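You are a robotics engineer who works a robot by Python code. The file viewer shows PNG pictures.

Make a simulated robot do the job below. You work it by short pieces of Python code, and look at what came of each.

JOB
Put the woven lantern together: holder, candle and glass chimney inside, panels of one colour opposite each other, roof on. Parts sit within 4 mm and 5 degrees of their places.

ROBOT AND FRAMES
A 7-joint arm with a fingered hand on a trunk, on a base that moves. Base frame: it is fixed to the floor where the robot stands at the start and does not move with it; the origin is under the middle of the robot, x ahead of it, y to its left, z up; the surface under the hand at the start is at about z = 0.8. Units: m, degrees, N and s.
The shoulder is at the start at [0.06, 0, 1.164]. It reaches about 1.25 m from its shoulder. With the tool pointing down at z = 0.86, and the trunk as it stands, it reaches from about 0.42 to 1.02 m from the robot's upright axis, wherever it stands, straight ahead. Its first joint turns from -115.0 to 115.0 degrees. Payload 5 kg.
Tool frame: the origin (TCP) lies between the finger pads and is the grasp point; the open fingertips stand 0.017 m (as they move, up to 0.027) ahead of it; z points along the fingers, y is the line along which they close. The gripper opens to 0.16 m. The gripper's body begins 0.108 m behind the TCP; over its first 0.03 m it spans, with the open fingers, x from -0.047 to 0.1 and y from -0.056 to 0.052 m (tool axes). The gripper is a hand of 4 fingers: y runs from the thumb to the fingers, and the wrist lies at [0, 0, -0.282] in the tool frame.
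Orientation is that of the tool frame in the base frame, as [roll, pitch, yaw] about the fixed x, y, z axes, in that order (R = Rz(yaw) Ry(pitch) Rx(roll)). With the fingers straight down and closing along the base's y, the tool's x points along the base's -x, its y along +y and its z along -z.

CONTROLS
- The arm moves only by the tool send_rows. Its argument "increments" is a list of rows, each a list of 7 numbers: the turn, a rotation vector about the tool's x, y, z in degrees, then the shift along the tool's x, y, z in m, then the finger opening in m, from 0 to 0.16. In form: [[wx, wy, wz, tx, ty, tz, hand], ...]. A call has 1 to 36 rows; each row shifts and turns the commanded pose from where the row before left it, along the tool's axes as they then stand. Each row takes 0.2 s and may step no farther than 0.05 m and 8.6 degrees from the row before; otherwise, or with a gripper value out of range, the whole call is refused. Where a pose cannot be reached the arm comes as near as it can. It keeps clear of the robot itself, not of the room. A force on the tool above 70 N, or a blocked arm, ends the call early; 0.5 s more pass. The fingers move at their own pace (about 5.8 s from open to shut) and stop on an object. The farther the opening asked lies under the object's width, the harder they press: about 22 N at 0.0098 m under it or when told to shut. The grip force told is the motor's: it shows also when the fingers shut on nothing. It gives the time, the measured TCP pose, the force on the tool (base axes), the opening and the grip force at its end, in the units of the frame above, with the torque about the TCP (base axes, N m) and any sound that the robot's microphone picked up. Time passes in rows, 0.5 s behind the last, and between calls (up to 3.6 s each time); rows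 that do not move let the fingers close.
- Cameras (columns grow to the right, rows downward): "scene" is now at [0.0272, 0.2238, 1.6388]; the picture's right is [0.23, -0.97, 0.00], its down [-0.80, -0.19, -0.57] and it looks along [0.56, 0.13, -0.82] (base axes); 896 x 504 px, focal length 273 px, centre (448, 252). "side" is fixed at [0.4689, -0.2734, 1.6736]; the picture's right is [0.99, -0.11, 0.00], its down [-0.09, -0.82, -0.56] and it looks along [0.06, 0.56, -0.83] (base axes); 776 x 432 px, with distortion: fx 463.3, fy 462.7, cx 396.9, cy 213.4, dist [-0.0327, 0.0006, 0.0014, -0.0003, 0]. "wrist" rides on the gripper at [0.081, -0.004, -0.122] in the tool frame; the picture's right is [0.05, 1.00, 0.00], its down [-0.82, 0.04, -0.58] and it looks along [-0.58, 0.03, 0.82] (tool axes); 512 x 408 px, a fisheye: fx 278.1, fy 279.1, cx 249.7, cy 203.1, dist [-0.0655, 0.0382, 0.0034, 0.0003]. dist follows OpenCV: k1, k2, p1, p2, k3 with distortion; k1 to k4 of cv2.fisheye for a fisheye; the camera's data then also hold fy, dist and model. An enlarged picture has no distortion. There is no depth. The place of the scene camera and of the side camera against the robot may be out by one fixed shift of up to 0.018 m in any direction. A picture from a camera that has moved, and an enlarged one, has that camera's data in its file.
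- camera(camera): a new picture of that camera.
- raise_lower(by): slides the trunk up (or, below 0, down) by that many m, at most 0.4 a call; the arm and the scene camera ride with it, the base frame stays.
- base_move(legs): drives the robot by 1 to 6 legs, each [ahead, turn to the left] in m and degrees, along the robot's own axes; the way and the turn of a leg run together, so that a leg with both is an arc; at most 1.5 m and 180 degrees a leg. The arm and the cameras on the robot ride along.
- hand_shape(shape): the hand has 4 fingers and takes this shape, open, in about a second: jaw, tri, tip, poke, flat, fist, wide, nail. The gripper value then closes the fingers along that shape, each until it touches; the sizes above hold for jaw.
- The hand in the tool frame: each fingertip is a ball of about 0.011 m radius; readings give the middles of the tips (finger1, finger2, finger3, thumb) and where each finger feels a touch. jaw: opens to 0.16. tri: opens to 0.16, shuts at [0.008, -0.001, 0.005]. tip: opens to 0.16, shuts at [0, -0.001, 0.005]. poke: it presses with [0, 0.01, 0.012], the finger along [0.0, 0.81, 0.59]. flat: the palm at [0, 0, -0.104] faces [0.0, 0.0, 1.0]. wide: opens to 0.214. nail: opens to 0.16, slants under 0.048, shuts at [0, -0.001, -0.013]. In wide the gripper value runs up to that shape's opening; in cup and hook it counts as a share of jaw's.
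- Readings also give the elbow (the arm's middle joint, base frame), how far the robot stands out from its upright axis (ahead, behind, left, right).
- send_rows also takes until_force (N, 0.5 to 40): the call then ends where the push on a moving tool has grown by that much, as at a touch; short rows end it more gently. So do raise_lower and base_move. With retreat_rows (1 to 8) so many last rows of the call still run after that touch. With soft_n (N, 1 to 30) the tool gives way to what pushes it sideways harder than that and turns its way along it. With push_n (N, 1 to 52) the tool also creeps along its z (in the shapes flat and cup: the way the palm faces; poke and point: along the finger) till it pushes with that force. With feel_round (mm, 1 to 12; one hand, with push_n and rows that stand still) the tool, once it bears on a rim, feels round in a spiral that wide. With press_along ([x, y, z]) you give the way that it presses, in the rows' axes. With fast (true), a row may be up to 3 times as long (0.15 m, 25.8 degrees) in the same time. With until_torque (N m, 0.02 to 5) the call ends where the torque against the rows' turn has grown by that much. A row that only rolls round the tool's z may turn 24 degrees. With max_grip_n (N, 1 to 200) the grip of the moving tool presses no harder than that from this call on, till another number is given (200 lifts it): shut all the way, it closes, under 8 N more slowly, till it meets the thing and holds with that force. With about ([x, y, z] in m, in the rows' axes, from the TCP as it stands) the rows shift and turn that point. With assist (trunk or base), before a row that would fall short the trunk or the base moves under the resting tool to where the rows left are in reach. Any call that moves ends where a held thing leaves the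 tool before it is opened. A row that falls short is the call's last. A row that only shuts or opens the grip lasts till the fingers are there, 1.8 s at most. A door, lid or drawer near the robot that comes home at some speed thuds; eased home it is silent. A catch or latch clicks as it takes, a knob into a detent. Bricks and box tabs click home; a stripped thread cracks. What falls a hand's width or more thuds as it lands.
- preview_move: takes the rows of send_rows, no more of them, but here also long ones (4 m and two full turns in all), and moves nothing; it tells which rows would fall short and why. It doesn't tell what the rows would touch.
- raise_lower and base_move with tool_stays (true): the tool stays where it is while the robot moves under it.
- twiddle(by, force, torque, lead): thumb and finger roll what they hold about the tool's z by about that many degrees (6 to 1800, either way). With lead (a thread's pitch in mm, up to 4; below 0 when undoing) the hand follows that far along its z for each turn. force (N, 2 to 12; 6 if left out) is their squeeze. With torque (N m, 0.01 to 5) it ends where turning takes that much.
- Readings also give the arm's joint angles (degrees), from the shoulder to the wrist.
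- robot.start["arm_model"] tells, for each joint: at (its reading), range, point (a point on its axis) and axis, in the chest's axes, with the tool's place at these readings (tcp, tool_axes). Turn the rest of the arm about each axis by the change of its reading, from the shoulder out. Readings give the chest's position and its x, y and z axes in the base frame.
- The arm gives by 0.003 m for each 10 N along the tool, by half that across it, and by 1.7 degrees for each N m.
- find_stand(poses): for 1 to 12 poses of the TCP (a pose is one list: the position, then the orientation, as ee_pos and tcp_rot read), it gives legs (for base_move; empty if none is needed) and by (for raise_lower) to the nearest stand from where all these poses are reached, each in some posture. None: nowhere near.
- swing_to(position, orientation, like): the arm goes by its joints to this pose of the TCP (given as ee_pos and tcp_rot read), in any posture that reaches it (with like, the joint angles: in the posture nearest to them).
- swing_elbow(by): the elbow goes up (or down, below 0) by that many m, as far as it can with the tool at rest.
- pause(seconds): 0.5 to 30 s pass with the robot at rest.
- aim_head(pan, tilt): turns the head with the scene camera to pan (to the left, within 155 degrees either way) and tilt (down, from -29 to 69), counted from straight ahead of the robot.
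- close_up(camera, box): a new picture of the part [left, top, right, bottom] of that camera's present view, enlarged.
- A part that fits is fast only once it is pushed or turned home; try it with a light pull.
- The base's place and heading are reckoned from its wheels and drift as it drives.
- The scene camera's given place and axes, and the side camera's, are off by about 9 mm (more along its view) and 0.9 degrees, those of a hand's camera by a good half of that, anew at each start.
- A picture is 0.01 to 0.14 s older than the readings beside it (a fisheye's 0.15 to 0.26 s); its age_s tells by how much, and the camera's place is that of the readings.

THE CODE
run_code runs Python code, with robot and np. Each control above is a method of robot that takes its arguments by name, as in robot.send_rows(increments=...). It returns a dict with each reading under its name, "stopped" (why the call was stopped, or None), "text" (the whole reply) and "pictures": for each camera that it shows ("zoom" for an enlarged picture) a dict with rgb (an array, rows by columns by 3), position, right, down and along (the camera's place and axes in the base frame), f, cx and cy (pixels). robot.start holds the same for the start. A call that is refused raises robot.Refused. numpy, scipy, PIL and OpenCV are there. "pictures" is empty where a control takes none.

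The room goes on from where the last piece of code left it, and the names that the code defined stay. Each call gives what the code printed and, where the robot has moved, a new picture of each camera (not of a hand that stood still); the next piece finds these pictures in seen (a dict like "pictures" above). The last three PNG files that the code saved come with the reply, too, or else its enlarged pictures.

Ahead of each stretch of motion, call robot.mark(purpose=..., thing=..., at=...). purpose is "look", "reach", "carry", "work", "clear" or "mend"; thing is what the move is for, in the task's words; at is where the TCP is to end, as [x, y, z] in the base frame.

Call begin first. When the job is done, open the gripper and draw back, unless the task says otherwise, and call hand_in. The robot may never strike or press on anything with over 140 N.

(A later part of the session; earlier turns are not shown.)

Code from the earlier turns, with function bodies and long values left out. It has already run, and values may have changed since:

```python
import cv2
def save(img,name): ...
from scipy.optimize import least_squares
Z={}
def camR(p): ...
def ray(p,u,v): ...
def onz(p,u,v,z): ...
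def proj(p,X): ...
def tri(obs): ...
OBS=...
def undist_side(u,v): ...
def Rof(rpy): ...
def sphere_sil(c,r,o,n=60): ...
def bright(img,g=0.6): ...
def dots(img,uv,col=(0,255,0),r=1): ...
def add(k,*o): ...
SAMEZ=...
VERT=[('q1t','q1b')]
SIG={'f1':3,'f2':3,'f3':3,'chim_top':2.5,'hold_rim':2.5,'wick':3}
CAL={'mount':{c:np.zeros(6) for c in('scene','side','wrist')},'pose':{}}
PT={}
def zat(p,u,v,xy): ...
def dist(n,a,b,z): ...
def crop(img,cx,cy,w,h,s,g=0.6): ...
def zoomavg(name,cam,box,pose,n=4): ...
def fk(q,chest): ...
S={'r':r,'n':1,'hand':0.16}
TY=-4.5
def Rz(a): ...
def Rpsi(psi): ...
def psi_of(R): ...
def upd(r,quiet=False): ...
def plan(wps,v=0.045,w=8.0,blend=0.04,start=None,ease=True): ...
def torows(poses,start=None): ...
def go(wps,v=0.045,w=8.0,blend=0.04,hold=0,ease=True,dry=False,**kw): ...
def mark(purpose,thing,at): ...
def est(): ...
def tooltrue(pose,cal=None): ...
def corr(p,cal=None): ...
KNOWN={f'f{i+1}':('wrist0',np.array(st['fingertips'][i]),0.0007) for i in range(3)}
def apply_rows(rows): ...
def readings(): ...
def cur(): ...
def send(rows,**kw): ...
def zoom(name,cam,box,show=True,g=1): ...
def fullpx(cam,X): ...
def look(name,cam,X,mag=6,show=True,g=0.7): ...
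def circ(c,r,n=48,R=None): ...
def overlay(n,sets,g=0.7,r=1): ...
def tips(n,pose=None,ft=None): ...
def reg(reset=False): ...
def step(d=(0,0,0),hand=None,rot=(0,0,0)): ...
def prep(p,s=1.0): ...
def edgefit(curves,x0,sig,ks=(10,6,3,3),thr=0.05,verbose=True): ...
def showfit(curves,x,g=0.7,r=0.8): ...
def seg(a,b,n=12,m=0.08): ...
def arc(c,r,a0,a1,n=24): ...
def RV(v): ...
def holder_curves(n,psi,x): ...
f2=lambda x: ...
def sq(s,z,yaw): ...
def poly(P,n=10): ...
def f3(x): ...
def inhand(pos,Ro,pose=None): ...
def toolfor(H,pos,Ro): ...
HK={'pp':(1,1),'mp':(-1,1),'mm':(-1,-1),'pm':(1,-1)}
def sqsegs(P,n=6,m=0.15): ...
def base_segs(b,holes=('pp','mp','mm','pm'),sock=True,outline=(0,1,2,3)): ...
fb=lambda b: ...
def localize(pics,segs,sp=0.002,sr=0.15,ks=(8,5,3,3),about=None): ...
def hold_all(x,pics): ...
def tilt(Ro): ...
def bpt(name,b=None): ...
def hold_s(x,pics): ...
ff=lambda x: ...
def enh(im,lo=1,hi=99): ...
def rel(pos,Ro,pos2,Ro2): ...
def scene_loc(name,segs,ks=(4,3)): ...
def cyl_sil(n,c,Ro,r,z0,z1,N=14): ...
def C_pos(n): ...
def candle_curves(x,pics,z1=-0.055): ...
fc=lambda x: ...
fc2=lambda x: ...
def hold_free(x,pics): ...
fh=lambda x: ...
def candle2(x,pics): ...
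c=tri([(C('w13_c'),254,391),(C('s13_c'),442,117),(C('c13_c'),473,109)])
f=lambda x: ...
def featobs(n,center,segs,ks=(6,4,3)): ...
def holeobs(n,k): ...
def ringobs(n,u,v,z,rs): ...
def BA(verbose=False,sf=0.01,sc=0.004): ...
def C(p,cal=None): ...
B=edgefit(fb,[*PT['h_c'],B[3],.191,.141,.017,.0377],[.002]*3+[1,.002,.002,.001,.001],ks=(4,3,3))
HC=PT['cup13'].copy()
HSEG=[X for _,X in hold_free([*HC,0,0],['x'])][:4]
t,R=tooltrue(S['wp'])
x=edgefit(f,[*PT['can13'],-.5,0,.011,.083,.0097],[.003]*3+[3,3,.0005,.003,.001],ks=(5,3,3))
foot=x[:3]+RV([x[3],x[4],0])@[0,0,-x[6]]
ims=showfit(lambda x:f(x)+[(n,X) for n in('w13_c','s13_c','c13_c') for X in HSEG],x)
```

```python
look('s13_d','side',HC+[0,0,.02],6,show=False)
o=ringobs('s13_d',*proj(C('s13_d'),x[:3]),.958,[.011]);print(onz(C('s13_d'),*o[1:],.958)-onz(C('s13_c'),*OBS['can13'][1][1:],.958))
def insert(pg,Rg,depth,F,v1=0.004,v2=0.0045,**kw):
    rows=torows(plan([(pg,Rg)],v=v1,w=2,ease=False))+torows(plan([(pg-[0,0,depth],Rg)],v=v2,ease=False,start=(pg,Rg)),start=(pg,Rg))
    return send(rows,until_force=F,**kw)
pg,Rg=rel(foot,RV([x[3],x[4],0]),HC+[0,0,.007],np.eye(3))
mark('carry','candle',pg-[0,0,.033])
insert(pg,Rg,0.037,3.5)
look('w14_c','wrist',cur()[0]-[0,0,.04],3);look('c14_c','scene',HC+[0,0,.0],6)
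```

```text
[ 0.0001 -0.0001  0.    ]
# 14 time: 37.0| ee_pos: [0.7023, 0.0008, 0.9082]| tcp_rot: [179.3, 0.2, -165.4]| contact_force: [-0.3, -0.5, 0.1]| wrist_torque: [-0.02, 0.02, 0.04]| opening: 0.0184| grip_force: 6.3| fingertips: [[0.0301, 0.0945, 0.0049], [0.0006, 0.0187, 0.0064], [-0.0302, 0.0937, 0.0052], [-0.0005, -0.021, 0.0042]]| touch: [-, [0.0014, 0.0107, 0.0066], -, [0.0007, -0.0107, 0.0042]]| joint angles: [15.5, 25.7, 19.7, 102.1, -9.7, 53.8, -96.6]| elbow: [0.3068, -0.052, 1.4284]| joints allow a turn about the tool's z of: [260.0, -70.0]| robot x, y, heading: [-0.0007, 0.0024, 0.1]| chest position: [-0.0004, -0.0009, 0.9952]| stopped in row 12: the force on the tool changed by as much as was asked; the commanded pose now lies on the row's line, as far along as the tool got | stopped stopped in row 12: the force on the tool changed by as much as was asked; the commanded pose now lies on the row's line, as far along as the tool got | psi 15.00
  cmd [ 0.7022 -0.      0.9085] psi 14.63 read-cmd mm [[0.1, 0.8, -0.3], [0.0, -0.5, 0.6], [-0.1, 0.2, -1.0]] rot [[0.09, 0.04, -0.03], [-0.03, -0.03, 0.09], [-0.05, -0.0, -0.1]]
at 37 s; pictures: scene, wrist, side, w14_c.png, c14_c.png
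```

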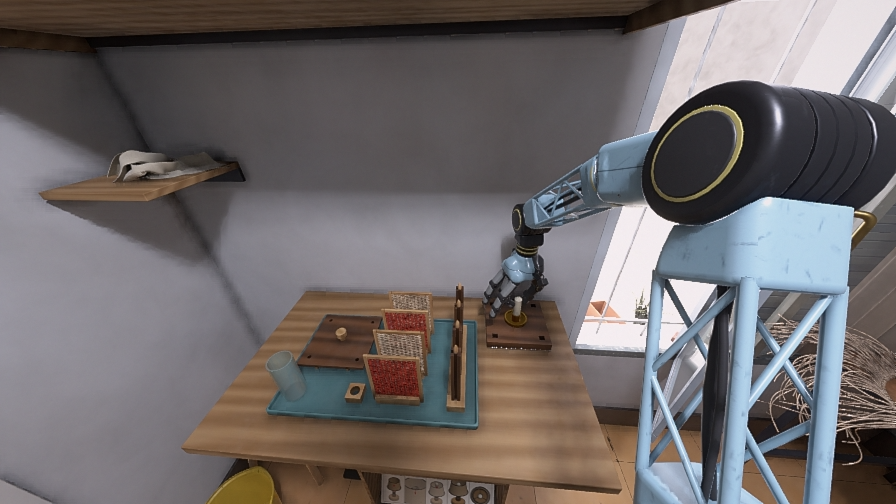

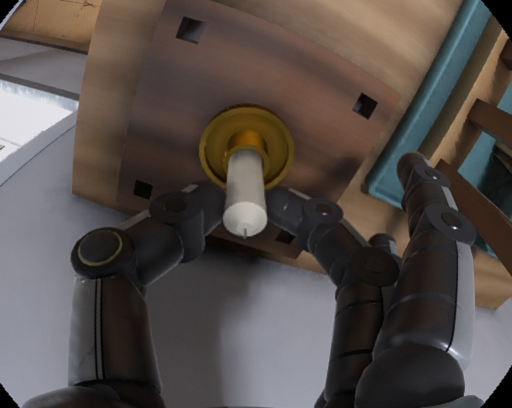

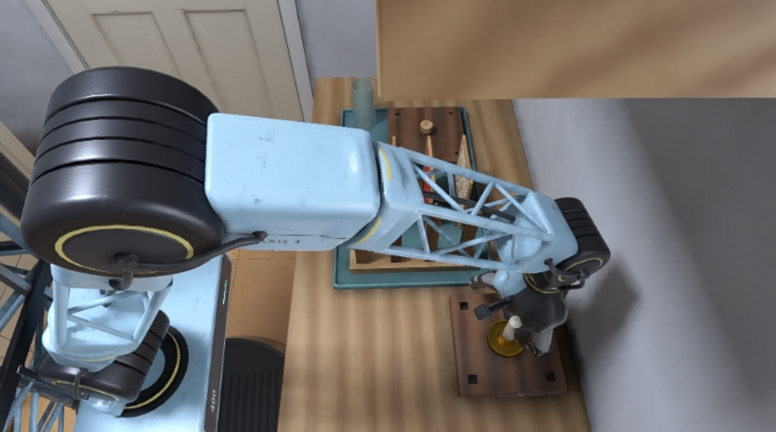

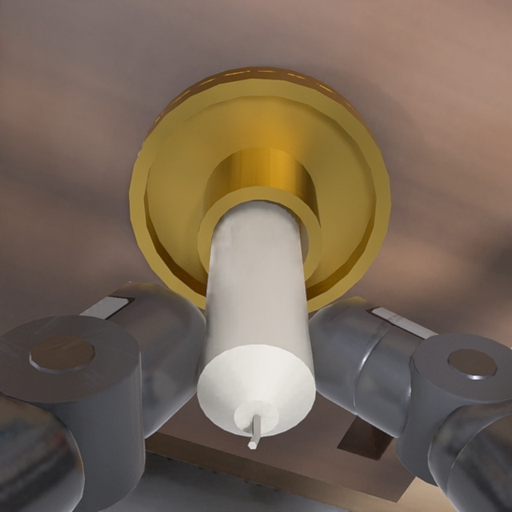

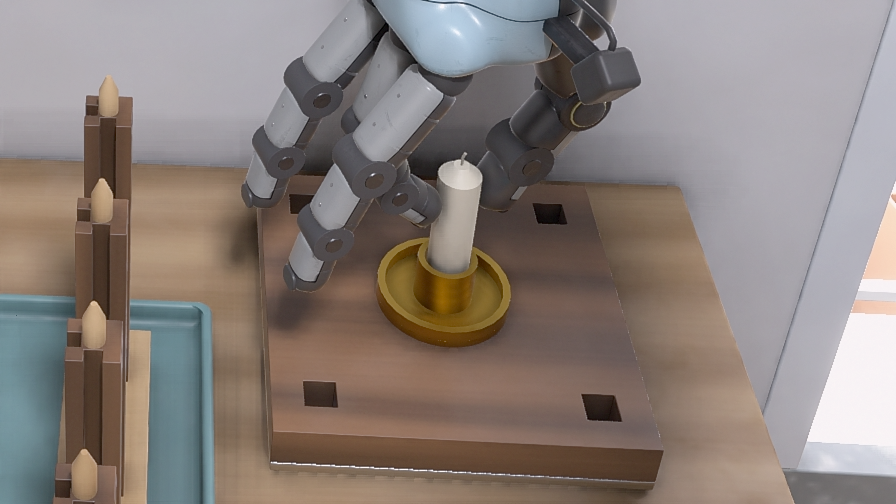

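```python
p,R=cur()
mark('clear','candle',p+[0,0,.15])
send([step(hand=0.04)])
ch=np.array([*PT['chim_top'][:2],0.920])
mark('reach','glass chimney',ch)
go([(p+[0,0,0.157],Rpsi(15),0.076),([0.63,0.19,1.065],),([*ch[:2],1.02],),(ch,)],blend=0.05,v=0.045)
look('w16_c','wrist',ch-[0,0,.02],2.3);look('s16_c','side',ch-[0,0,.04],6)
```

```text
# 15 time: 38.7| ee_pos: [0.7023, 0.0008, 0.908]| tcp_rot: [179.4, 0.2, -165.4]| contact_force: [0.0, 0.0, -0.1]| mean force: [0.07, -0.24, 0.37]| wrist_torque: [0.03, -0.02, 0.04]| opening: 0.0401| grip_force: 0.1| fingertips: [[0.0305, 0.1179, -0.0091], [0.0001, 0.031, 0.0071], [-0.0303, 0.121, -0.0107], [-0.0002, -0.0327, 0.0041]]| joint angles: [15.5, 25.7, 19.7, 102.2, -9.7, 53.8, -96.6]| elbow: [0.3068, -0.052, 1.4284]| joints allow a turn about the tool's z of: [260.0, -70.0]| robot x, y, heading: [-0.0007, 0.0024, 0.1]| chest position: [-0.0004, -0.0009, 0.9953] | stopped None | psi 14.63
  cmd [ 0.7022 -0.      0.9085] psi 14.63 read-cmd mm [[0.1, 0.8, -0.5], [-0.9, -0.4, 0.0], [-0.1, 0.1, -1.2]] rot [[-0.01, 0.02, -0.03], [-0.03, 0.07, 0.11], [-0.06, 0.0, -0.1]]
# 16 time: 43.6| ee_pos: [0.4782, 0.6205, 0.9205]| tcp_rot: [179.9, -0.3, -164.9]| contact_force: [0.3, 1.1, 0.3]| wrist_torque: [0.02, -0.05, 0.02]| opening: 0.0753| grip_force: 0.1| fingertips: [[0.0308, 0.1253, -0.015], [-0.0002, 0.0484, 0.0074], [-0.0296, 0.1227, -0.0129], [-0.0001, -0.0508, 0.0035]]| joint angles: [-26.9, 42.9, 47.2, 83.0, -32.2, 68.3, -26.7]| elbow: [0.3696, 0.1913, 1.3379]| joints allow a turn about the tool's z of: [0.0, -160.0]| robot x, y, heading: [-0.0007, 0.0024, 0.1]| chest position: [-0.0005, -0.0007, 0.9952] | stopped None | psi 15.00
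  cmd [0.4794 0.622  0.92  ] psi 15.00 read-cmd mm [[-1.2, -1.5, 0.5], [-2.8, -2.9, 2.9], [-2.5, -2.1, 0.3]] rot [[0.02, 0.32, 0.1], [0.07, 0.29, 0.09], [-0.05, 0.24, 0.17]]
at 44 s; pictures: scene, wrist, side, w16_c.png, s16_c.png
```

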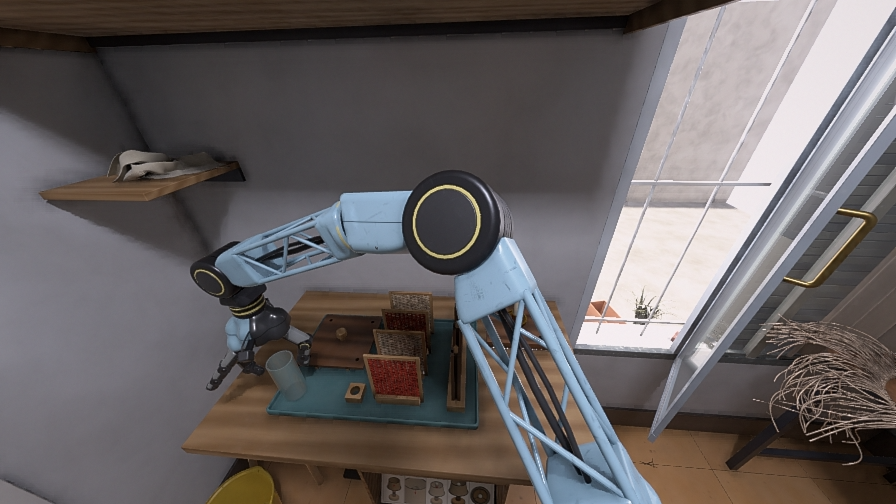

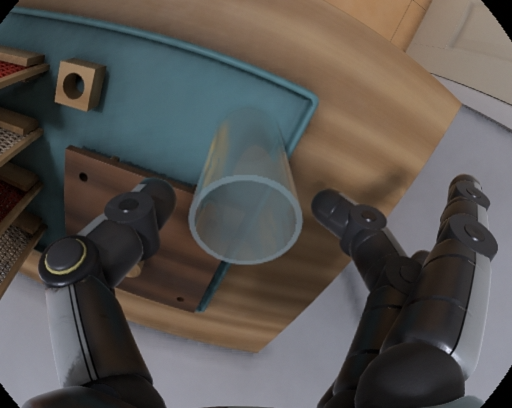

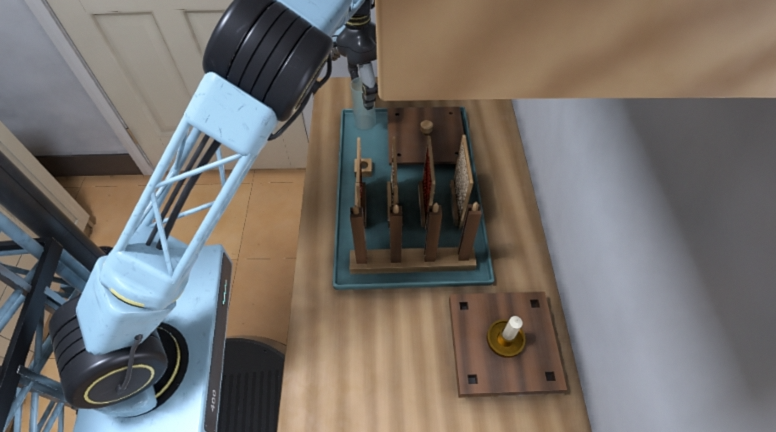

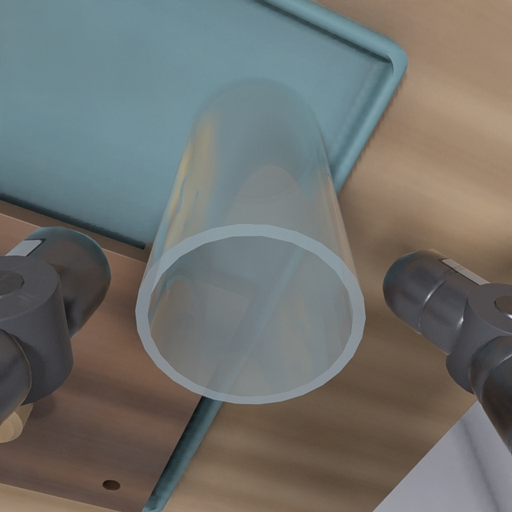

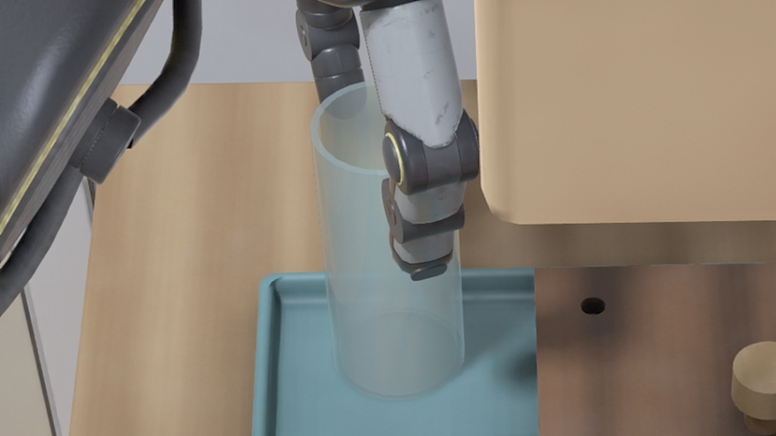

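```python
def chim(x,pics,bottom=True):
    Ro=RV([x[3],x[4],0]);out=[]
    for n in pics:
        o=C_pos(n)-x[:3];a=np.degrees(np.arctan2(o[1],o[0]))
        L=[arc([0,0,0],x[5],0,350,48),arc([0,0,0],x[6],0,350,48)]+([arc([0,0,-x[7]],x[5],a-60,a+60,16)] if bottom else [])
        out+=[(n,X) for X in [X@Ro.T+x[:3] for X in L]+cyl_sil(n,x[:3],Ro,x[5],-0.02,-0.11,20)]
    return out
xk=edgefit(lambda x:chim(x,['s_chim','w0_chim','c_small','w3_a']),[*PT['chim_top'],0,0,.029,.0263,.123],[.002]*3+[.01,.01,.0005,.0005,.003],ks=(3,3,2));print(xk)
c=onz(C('w16_c'),250.5,318,xk[2])
f=lambda x:chim(x,['w16_c'])
x=edgefit(f,[*c,0,0,*xk[5:]],[.003]*3+[.3,.3,1e-6,1e-6,1e-6],ks=(5,4,3,2));t,R=tooltrue(S['wp']);print(x,'in tool',(x[:3]-t)@R)
save(showfit(f,x)[0],'a.png')
```

```text
edgefit n 608 used 601 inl 509 med 0.27
[0.4797 0.6215 0.933  0.0038 0.0021 0.029  0.0259 0.1251]
  edgefit n 152 used 152 inl 136 med 0.25
[ 0.4792  0.6205  0.9316  0.1398 -0.0823  0.029   0.0259  0.1251] in tool [-0.0023  0.0002 -0.01  ]
at 44 s; pictures: a.png
```

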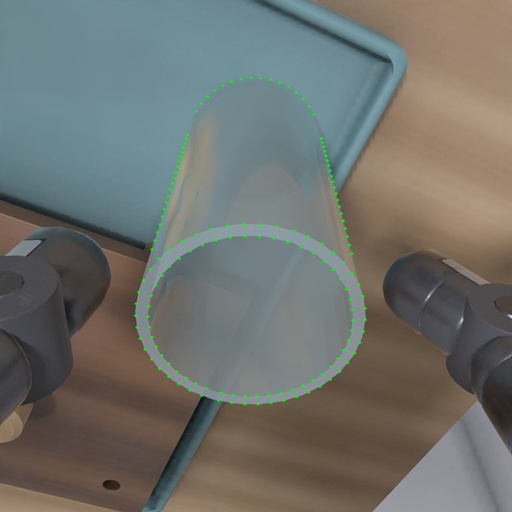

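```python
send([[0,0,0,-0.0024,0.0002,0.0,0.068],[0,0,0,0,0,0,0.049]])
if S['r']['grip_force']>8:
    p,R=cur()
    mark('carry','glass chimney',[*HC[:2],0.949])
    go([(p+[0,0,0.14],),([0.54,0.46,1.16],Rpsi(15)),([*HC[:2],1.16],Rpsi(15)),([*HC[:2],1.065],)],blend=0.05,v=0.04)
    t,R=tooltrue(S['wp'])
    look('w18_c','wrist',t-[0,0,.02],2.3,show=False)
    f=lambda x:chim(x,['w18_c'])
    x=edgefit(f,[*(t+R@[0,0,-.01]),0,0,*xk[5:]],[.003]*3+[3,3,1e-6,1e-6,1e-6],ks=(5,4,3,2));print(x,'in tool',(x[:3]-t)@R)
    save(showfit(f,x)[0],'a.png')
```

```text
# 17 time: 45.2| ee_pos: [0.4793, 0.6202, 0.9214]| tcp_rot: [179.9, -0.3, -164.9]| contact_force: [0.1, 0.0, 0.2]| wrist_torque: [0.0, 0.01, -0.01]| opening: 0.0519| grip_force: 8.0| fingertips: [[0.0297, 0.11, -0.0027], [-0.0003, 0.0355, 0.0063], [-0.0305, 0.1086, -0.0025], [0.0005, -0.0392, 0.0044]]| touch: [-, [-0.0002, 0.0272, 0.006], -, [0.0003, -0.0287, 0.0035]]| joint angles: [-26.9, 43.0, 47.1, 82.7, -32.2, 68.4, -26.9]| elbow: [0.3688, 0.1924, 1.3421]| joints allow a turn about the tool's z of: [0.0, -160.0]| robot x, y, heading: [-0.0007, 0.0024, 0.1]| chest position: [-0.0004, -0.0007, 0.9952] | stopped None | psi 15.00
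  cmd [0.4817 0.6228 0.92  ] psi 15.00 read-cmd mm [[-2.4, -2.6, 1.4], [-2.5, -3.4, 3.3], [-4.0, -2.4, 0.9]] rot [[0.02, 0.32, 0.1], [0.1, 0.26, 0.07], [0.06, 0.27, 0.07]]
at 45 s; pictures: scene, wrist, side
```

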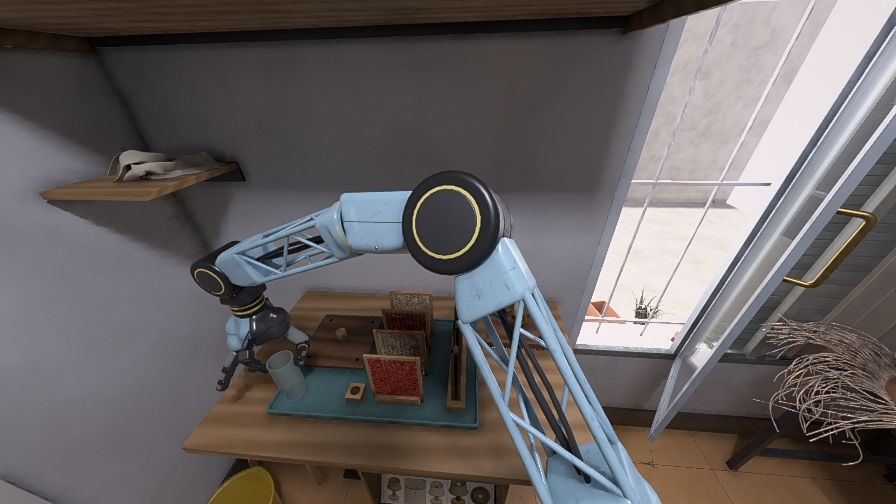

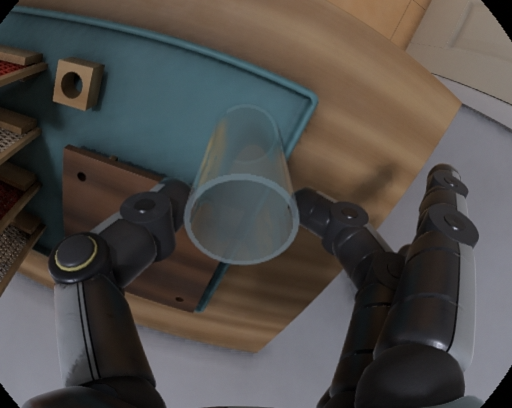

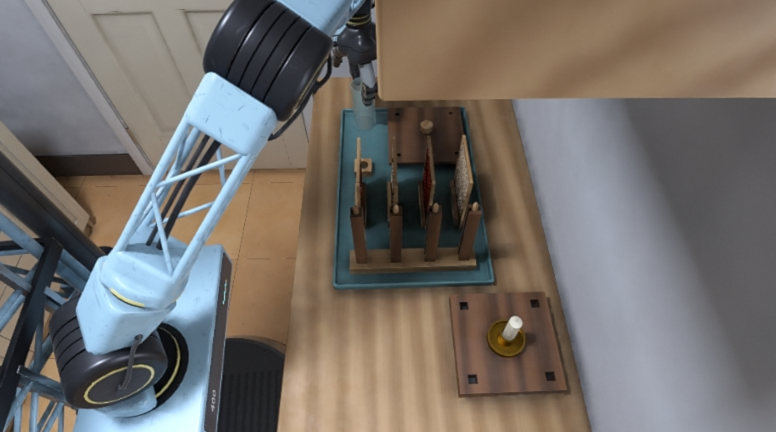

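```python
p,R=cur();S['hand']=0.046
mark('carry','glass chimney',[*HC[:2],0.949])
send([step()]+torows(plan([(p+[0,0,0.14],),([0.54,0.46,1.16],Rpsi(15)),([*HC[:2],1.16],Rpsi(15)),([*HC[:2],1.065],)],blend=0.05,v=0.038)))
t,R=tooltrue(S['wp'])
look('w18_c','wrist',t-[0,0,.02],2.3,show=False)
f=lambda x:chim(x,['w18_c'])
x=edgefit(f,[*(t+R@[0,0,-.01]),0,0,*xk[5:]],[.003]*3+[3,3,1e-6,1e-6,1e-6],ks=(5,4,3,2));print(x,'in tool',(x[:3]-t)@R)
save(showfit(f,x)[0],'a.png')
```

```text
# 18 time: 51.1| ee_pos: [0.7011, -0.0028, 1.0643]| tcp_rot: [179.8, -0.3, -164.9]| contact_force: [0.0, 0.3, -1.3]| wrist_torque: [0.02, 0.0, 0.01]| opening: 0.0505| grip_force: 10.3| fingertips: [[0.0303, 0.094, 0.0043], [-0.0003, 0.0355, 0.0063], [-0.0291, 0.0953, 0.0037], [0.0005, -0.0392, 0.0044]]| touch: [-, [0.0002, 0.0275, 0.0058], -, [0.0005, -0.0293, 0.0029]]| joint angles: [24.0, 19.9, 30.9, 91.4, -10.5, 71.9, -96.4]| elbow: [0.2576, -0.063, 1.4513]| joints allow a turn about the tool's z of: [280.0, -20.0]| robot x, y, heading: [-0.0007, 0.0024, 0.1]| chest position: [-0.0004, -0.0011, 0.9955] | stopped None | psi 15.00
  cmd [ 0.7006 -0.0014  1.065 ] psi 15.00 read-cmd mm [[0.5, -1.4, -0.7], [0.4, -2.1, 0.7], [-0.1, -1.8, -1.3]] rot [[0.12, 0.34, 0.1], [0.08, 0.28, 0.11], [0.0, 0.27, 0.08]]
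  edgefit n 152 used 152 inl 142 med 0.24
[ 0.7024 -0.0044  1.0759  0.1846  0.2944  0.029   0.0259  0.1251] in tool [-0.0011 -0.0015 -0.011 ]
at 51 s; pictures: scene, wrist, side, a.png
```

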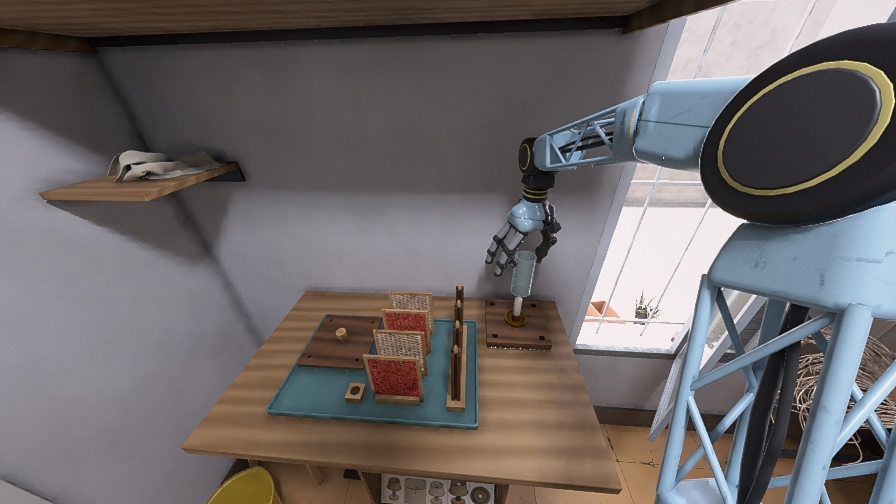

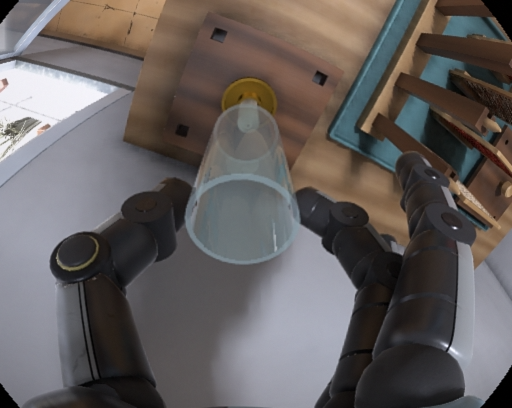

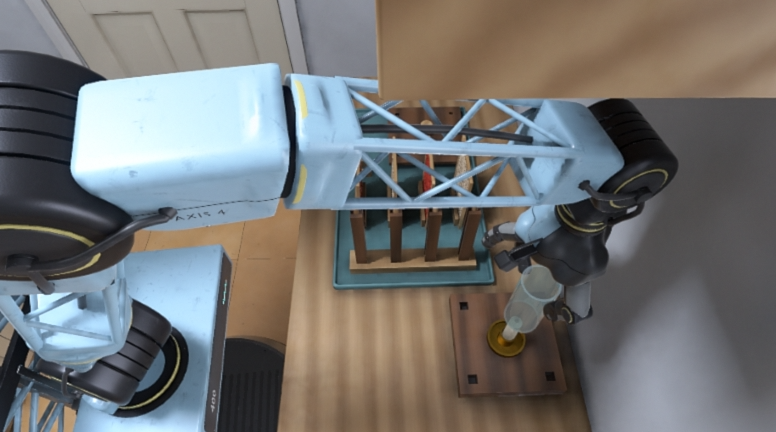

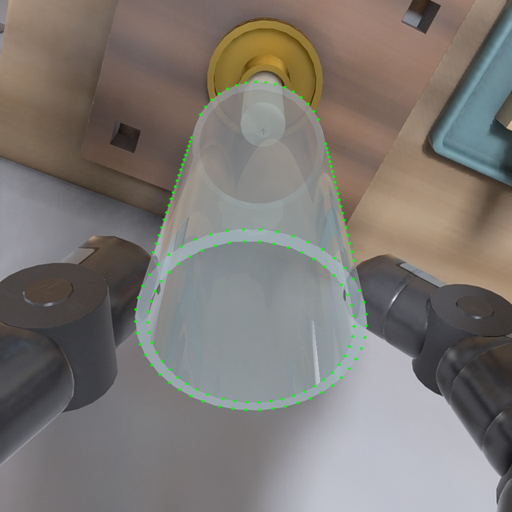

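```python
pg,Rg=rel(x[:3],RV([x[3],x[4],0]),[*HC[:2],0.850+xk[7]],np.eye(3))
go([(pg+[0,0,.08],Rg),(pg,Rg)],v=0.025,blend=0.01)
t,R=tooltrue(S['wp']);Hc=np.array([-0.0011,-0.0015,-0.011])
look('w19_c','wrist',t-[0,0,.02],2.3,show=False);look('w19_d','wrist',HC-[0,0,.01],5,show=False);look('s19_c','side',HC+[0,0,.03],5.5,show=False);look('c19_c','scene',HC+[0,0,.0],6,show=False)
scene_loc('c19_c',base_segs(B,holes=('mm','mp','pm'),sock=False))
for k in ('mm','mp','pm'): look('w19_'+k,'wrist',bpt('h_'+k),5,show=False)
localize(['w19_mm','w19_mp','w19_pm'],base_segs(B,sock=False),ks=(12,8,5,3,3))
t,R=tooltrue(S['wp'])
for pics in (['w19_c','w19_d'],['s19_c','c19_c']):
    f=lambda x:chim(x,pics)
    x=edgefit(f,[*(t+R@Hc),0,0,*xk[5:]],[.003]*3+[3,3,1e-6,1e-6,1e-6],ks=(5,4,3,2));foot=x[:3]+RV([x[3],x[4],0])@[0,0,-x[7]];print(x,'foot',foot-HC)
    ims=showfit(lambda x:f(x)+[(n,X) for n in pics for X in HSEG[2:]],x)
    if pics[0][0]=='w': save(np.hstack(ims),'a.png')
save(ims[0],'b.png');save(crop(ims[1],450,200,300,330,2.5,1),'c.png')
```

```text
# 19 time: 52.9| ee_pos: [0.7003, 0.003, 0.9622]| tcp_rot: [-179.9, 0.1, -164.9]| contact_force: [0.3, 0.3, -0.4]| wrist_torque: [-0.01, -0.01, 0.01]| opening: 0.0505| grip_force: 10.8| fingertips: [[0.0303, 0.094, 0.0043], [-0.0003, 0.0355, 0.0063], [-0.0291, 0.0953, 0.0037], [0.0005, -0.0392, 0.0044]]| touch: [-, [-0.0001, 0.0275, 0.0061], -, [-0.0004, -0.0289, 0.0041]]| joint angles: [22.8, 23.5, 29.5, 99.6, -13.0, 60.1, -93.9]| elbow: [0.2829, -0.0702, 1.4371]| joints allow a turn about the tool's z of: [290.0, -20.0]| robot x, y, heading: [-0.0007, 0.0024, 0.1]| chest position: [-0.0005, -0.0009, 0.9955] | stopped None | psi 15.00
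  cmd [0.6988 0.0015 0.9642] psi 15.00 read-cmd mm [[1.5, 1.5, -2.0], [0.3, -1.1, 0.8], [0.0, 0.3, -0.5]] rot [[0.11, 0.17, 0.1], [0.3, 0.09, 0.04], [0.12, 0.05, 0.13]]
  edgefit n 168 used 163 inl 149 med 0.25
  loc scene19 [ 1.0778 -0.0484  0.0161] [-0.0036  0.0725 -0.0167]
  edgefit n 576 used 135 inl 111 med 0.27
  loc wrist19 [ 0.3206 -0.5981  0.2465] [-0.0137 -0.0003  0.0412]
  edgefit n 304 used 222 inl 217 med 0.26
[ 0.701  -0.0003  0.9754  0.1436 -0.2902  0.029   0.0259  0.1251] foot [ 0.001   0.0014 -0.0093]
  edgefit n 304 used 287 inl 254 med 0.24
[ 0.7015  0.0001  0.9747  0.0352 -0.2817  0.029   0.0259  0.1251] foot [ 0.0016  0.0016 -0.0101]
at 53 s; pictures: scene, wrist, side, a.png, b.png, c.png
```

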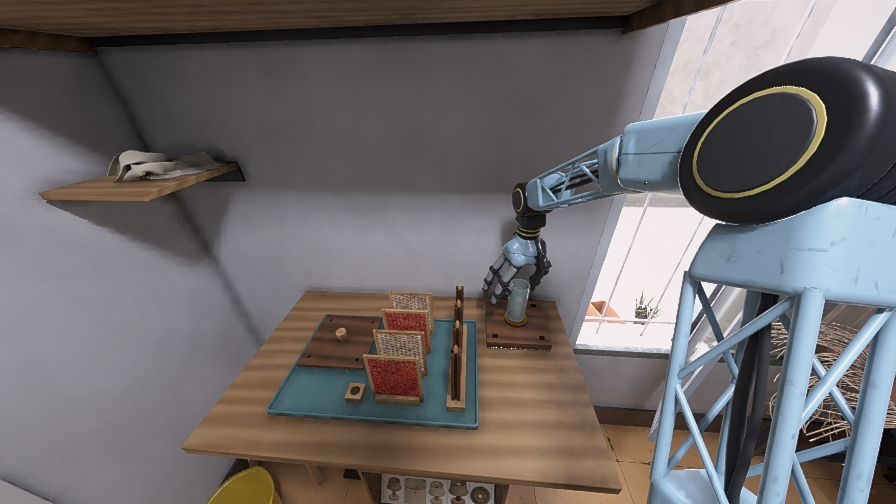

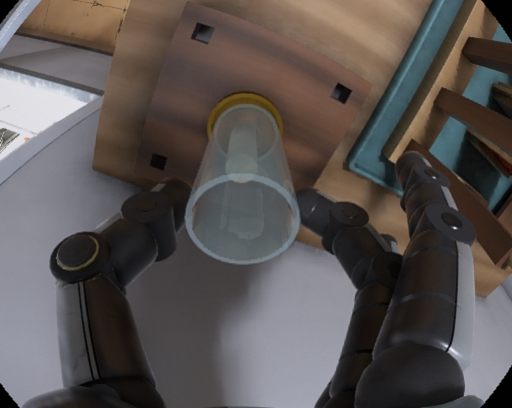

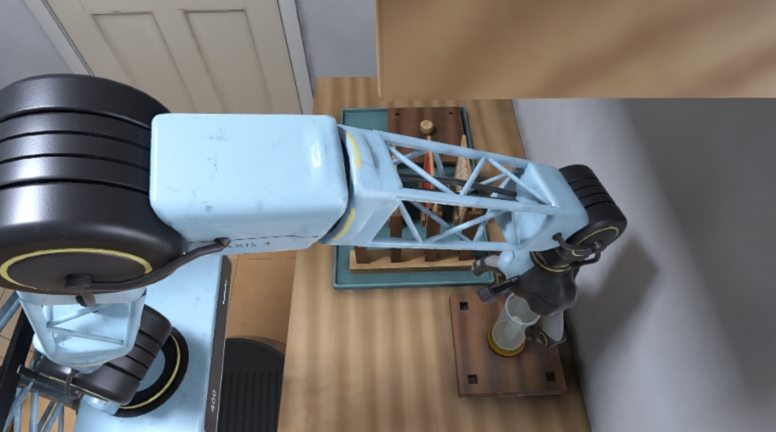

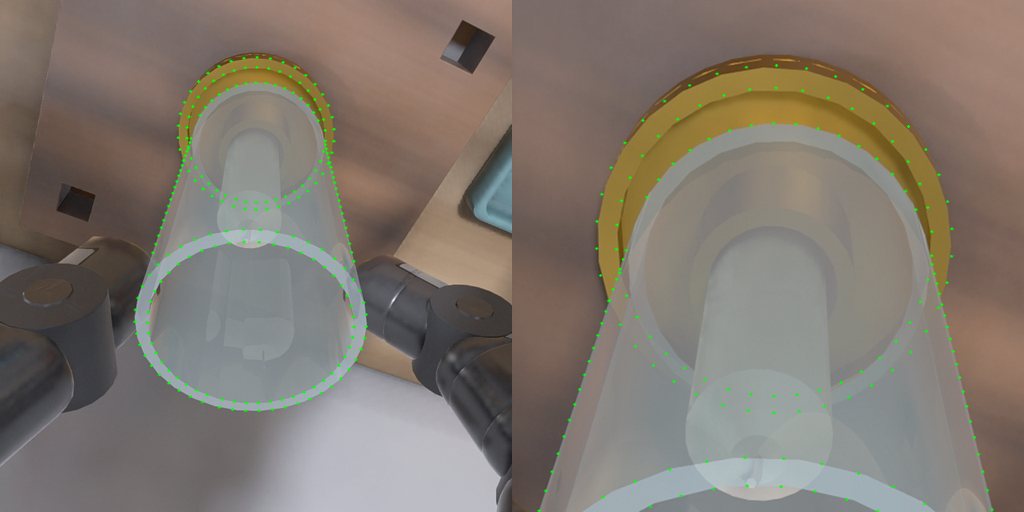

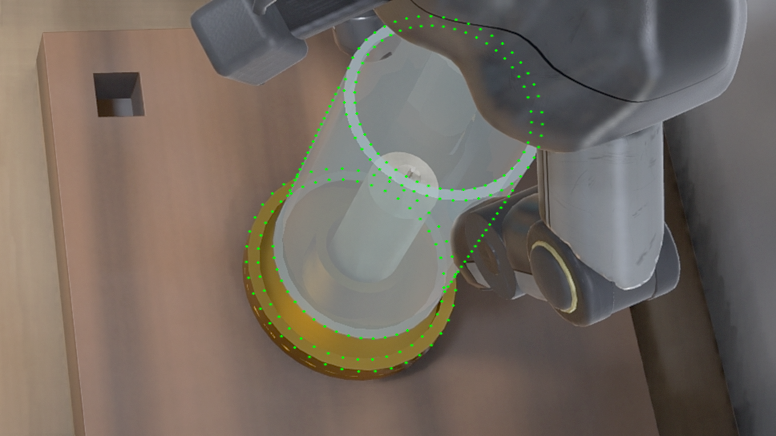

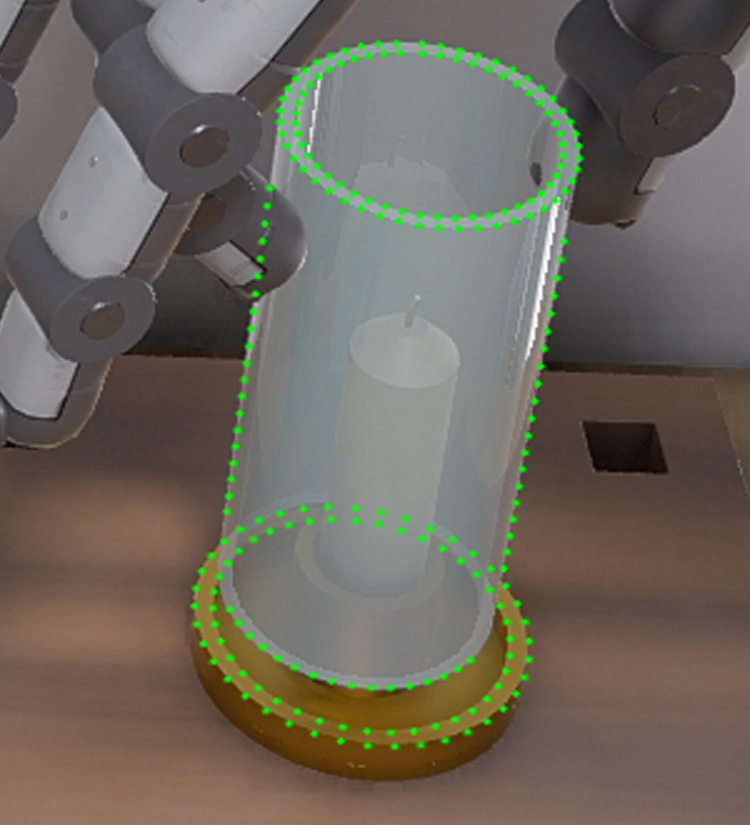

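```python
pg,Rg=rel(HC+[0.0012,0.0015,-0.0097],RV([0.1,-0.28,0]),HC+[0.0003,0,-0.0135],np.eye(3))
insert(pg,Rg,0.017,4.5,v1=0.003,v2=0.004)
look('c20_c','scene',HC+[0,0,.0],6)
```

```text
# 20 time: 55.0| ee_pos: [0.6984, 0.0005, 0.947]| tcp_rot: [-179.9, -0.2, -165.0]| contact_force: [0.0, 0.0, -0.5]| wrist_torque: [-0.03, 0.03, 0.01]| opening: 0.0505| grip_force: 10.8| fingertips: [[0.0303, 0.094, 0.0043], [-0.0003, 0.0355, 0.0063], [-0.0291, 0.0953, 0.0037], [0.0005, -0.0392, 0.0044]]| touch: [-, [0.0007, 0.0281, 0.0063], -, [0.0003, -0.0293, 0.0044]]| joint angles: [22.5, 24.3, 29.1, 100.5, -13.7, 58.8, -93.5]| elbow: [0.2882, -0.0724, 1.4353]| joints allow a turn about the tool's z of: [290.0, -30.0]| robot x, y, heading: [-0.0007, 0.0024, 0.1]| chest position: [-0.0004, -0.0009, 0.9954]| stopped in row 7: the force on the tool changed by as much as was asked; the commanded pose now lies on the row's line, as far along as the tool got | stopped stopped in row 7: the force on the tool changed by as much as was asked; the commanded pose now lies on the row's line, as far along as the tool got | psi 15.00
  cmd [ 0.698  -0.0003  0.9486] psi 15.08 read-cmd mm [[0.4, 0.8, -1.6], [-0.0, -0.9, 1.0], [-0.4, 1.0, -0.4]] rot [[0.03, 0.07, -0.08], [0.04, -0.01, 0.03], [-0.09, -0.06, 0.04]]
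at 55 s; pictures: scene, wrist, side, c20_c.png
```

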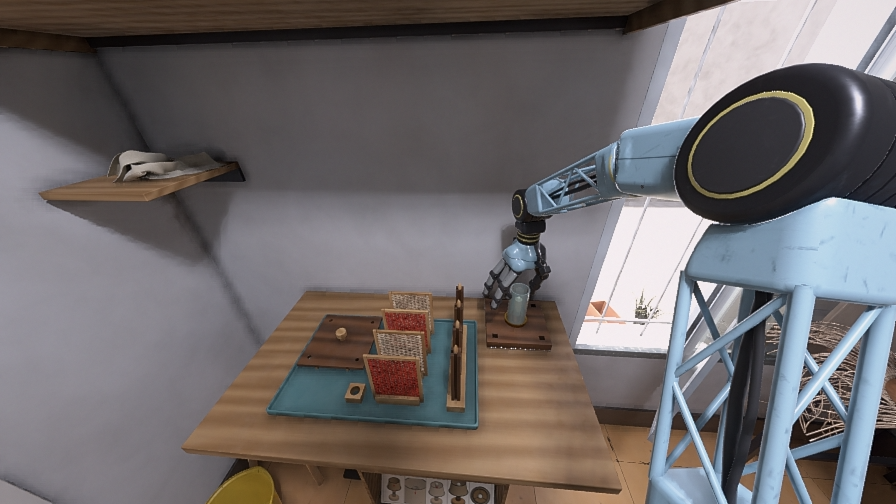

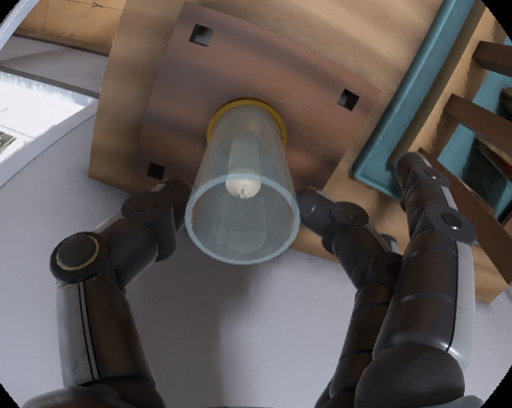

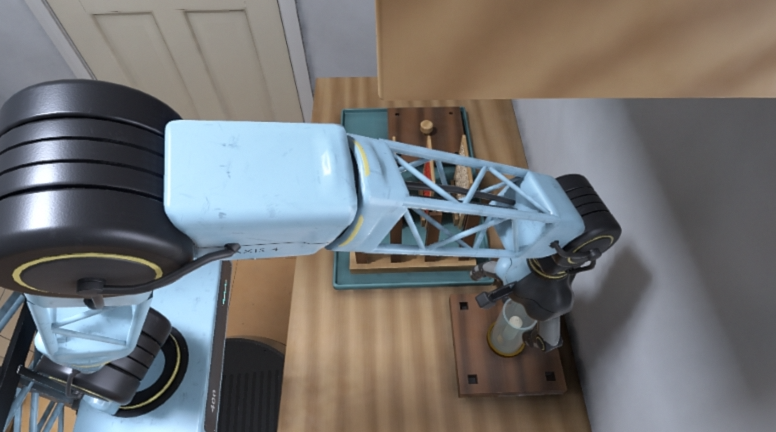

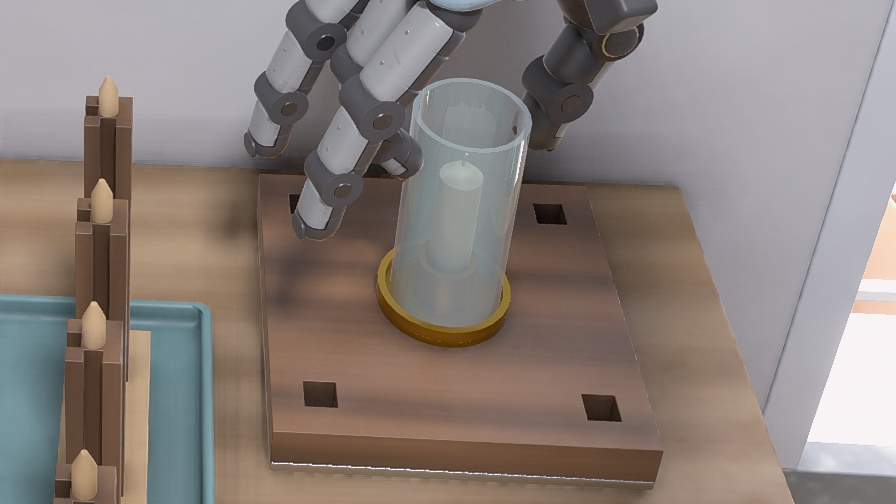

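```python
def post_poly(w,g,d):
    h=w/2;return np.array([[h,-h],[h,h],[g/2,h],[g/2,h-d],[-g/2,h-d],[-g/2,h],[-h,h],[-h,g/2],[-h+d,g/2],[-h+d,-g/2],[-h,-g/2],[-h,-h]])
PD=np.array([.022,.008,.0055,.1706])
def post_vis(n,pos,Ro):
    o=(C_pos(n)-pos)@Ro;P=post_poly(*PD[:3]);cnt=(P*1e5).astype(np.float32).reshape(-1,1,2)
    def free(q):
        d=o[:2]-q;d/=np.linalg.norm(d)
        return all(cv2.pointPolygonTest(cnt,tuple(map(float,(q+d*s)*1e5)),False)<0 for s in np.arange(.0004,.035,.0004))
    vv=[i for i in range(12) if free(P[i]) and i not in(3,4,8,9)]
    be=[i for i in (0,1,5,6,10,11) if free((P[i]+P[(i+1)%12])/2)]
    return vv,be
def post_curves(pos,Ro,vis,D=None,z0=-0.004,top=True):
    D=PD if D is None else D;P=post_poly(*D[:3]);out=[]
    for n,(vv,be) in vis.items():
        L=[seg([*P[i],z0],[*P[i],-D[3]+.002],24,0) for i in vv]+[seg([*P[i],-D[3]],[*P[(i+1)%12],-D[3]],10 if i in(0,11) else 4,.2) for i in be]
        if top: L+=[seg([*P[i],0],[*P[(i+1)%12],0],10 if i in(0,11) else 4,.2) for i in range(12)]
        out+=[(n,X@Ro.T+pos) for X in L]
    return out
def Rx6(x): return RV([x[3],x[4],0])@Rz(x[5])
def fitpost(pics,x0,sig=(.003,.003,.003,2,2,3),ks=(6,4,3,2),z0=-0.004,top=True):
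    vis={n:post_vis(n,np.array(x0[:3]),Rx6(x0)) for n in pics}
    f=lambda x:post_curves(x[:3],Rx6(x),vis,z0=z0,top=top)
    return edgefit(f,x0,sig,ks=ks),f
POST={}
for i in (1,2,3,4):
    x0=np.array([*PT['tip%d'%i][:2],PT['q1t'][2],0,0,TY])
    POST[i],f=fitpost(['s_post','c4_p','c1_b','c_pan'],x0,sig=(.002,.002,.002,.3,.3,1),ks=(3,2));print(POST[i])
vis={n:post_vis(n,POST[4][:3],Rx6(POST[4])) for n in ['s_post','s_pan','c4_p']}
f=lambda x:post_curves(x[:3],Rx6(x),vis,D=x[6:])
x=edgefit(f,[*POST[4],*PD],[.002]*3+[.3,.3,1]+[.001]*4,ks=(3,2));print(x)
ims=showfit(f,x);save(np.hstack([crop(ims[0],670,200,160,400,2.5,1),crop(ims[2],505,200,160,400,2.5,1)]),'a.png')
t,R=tooltrue(S['wp']);wr=t+R@[0,0,-.282]
look('s20_w','side',wr-[0,0,.08],2.5,show=False);look('c20_w','scene',wr-[0,0,.12],3.5,show=False)
P,Rf,ax=fk(S['r']['joint angles'],np.array(S['r']['chest position']));a=ax[5];b=np.cross(a,[0,0,1]);b/=np.linalg.norm(b);Rw=np.c_[b,np.cross(a,b),a]
sets=[np.vstack([circ(wr+a*s,.04,R=Rw) for s in(-.04,.04)]),circ(t+R@[0,0,-.13],.05),circ(t+R@[0,0,-.2],.035)]
save(overlay('s20_w',sets),'b.png');save(overlay('c20_w',sets),'c.png')
```

```text
edgefit n 712 used 365 inl 263 med 0.46
[ 0.4455  0.1982  1.0015 -0.0108  0.0264 -4.0786]
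  edgefit n 758 used 626 inl 366 med 0.78
[ 0.5156  0.1929  1.0013  0.1418 -0.0467 -4.6346]
  edgefit n 758 used 715 inl 491 med 0.57
[ 0.5856  0.1875  1.0013  0.1201 -0.0663 -4.6164]
  edgefit n 758 used 735 inl 585 med 0.49
[ 0.6557  0.1822  1.0013  0.0305 -0.0842 -4.4975]
  edgefit n 594 used 499 inl 438 med 0.26
[ 0.6557  0.1822  1.0012 -0.017  -0.045  -4.5748  0.0219  0.0074  0.0062  0.1703]
at 55 s; pictures: a.png, b.png, c.png
```

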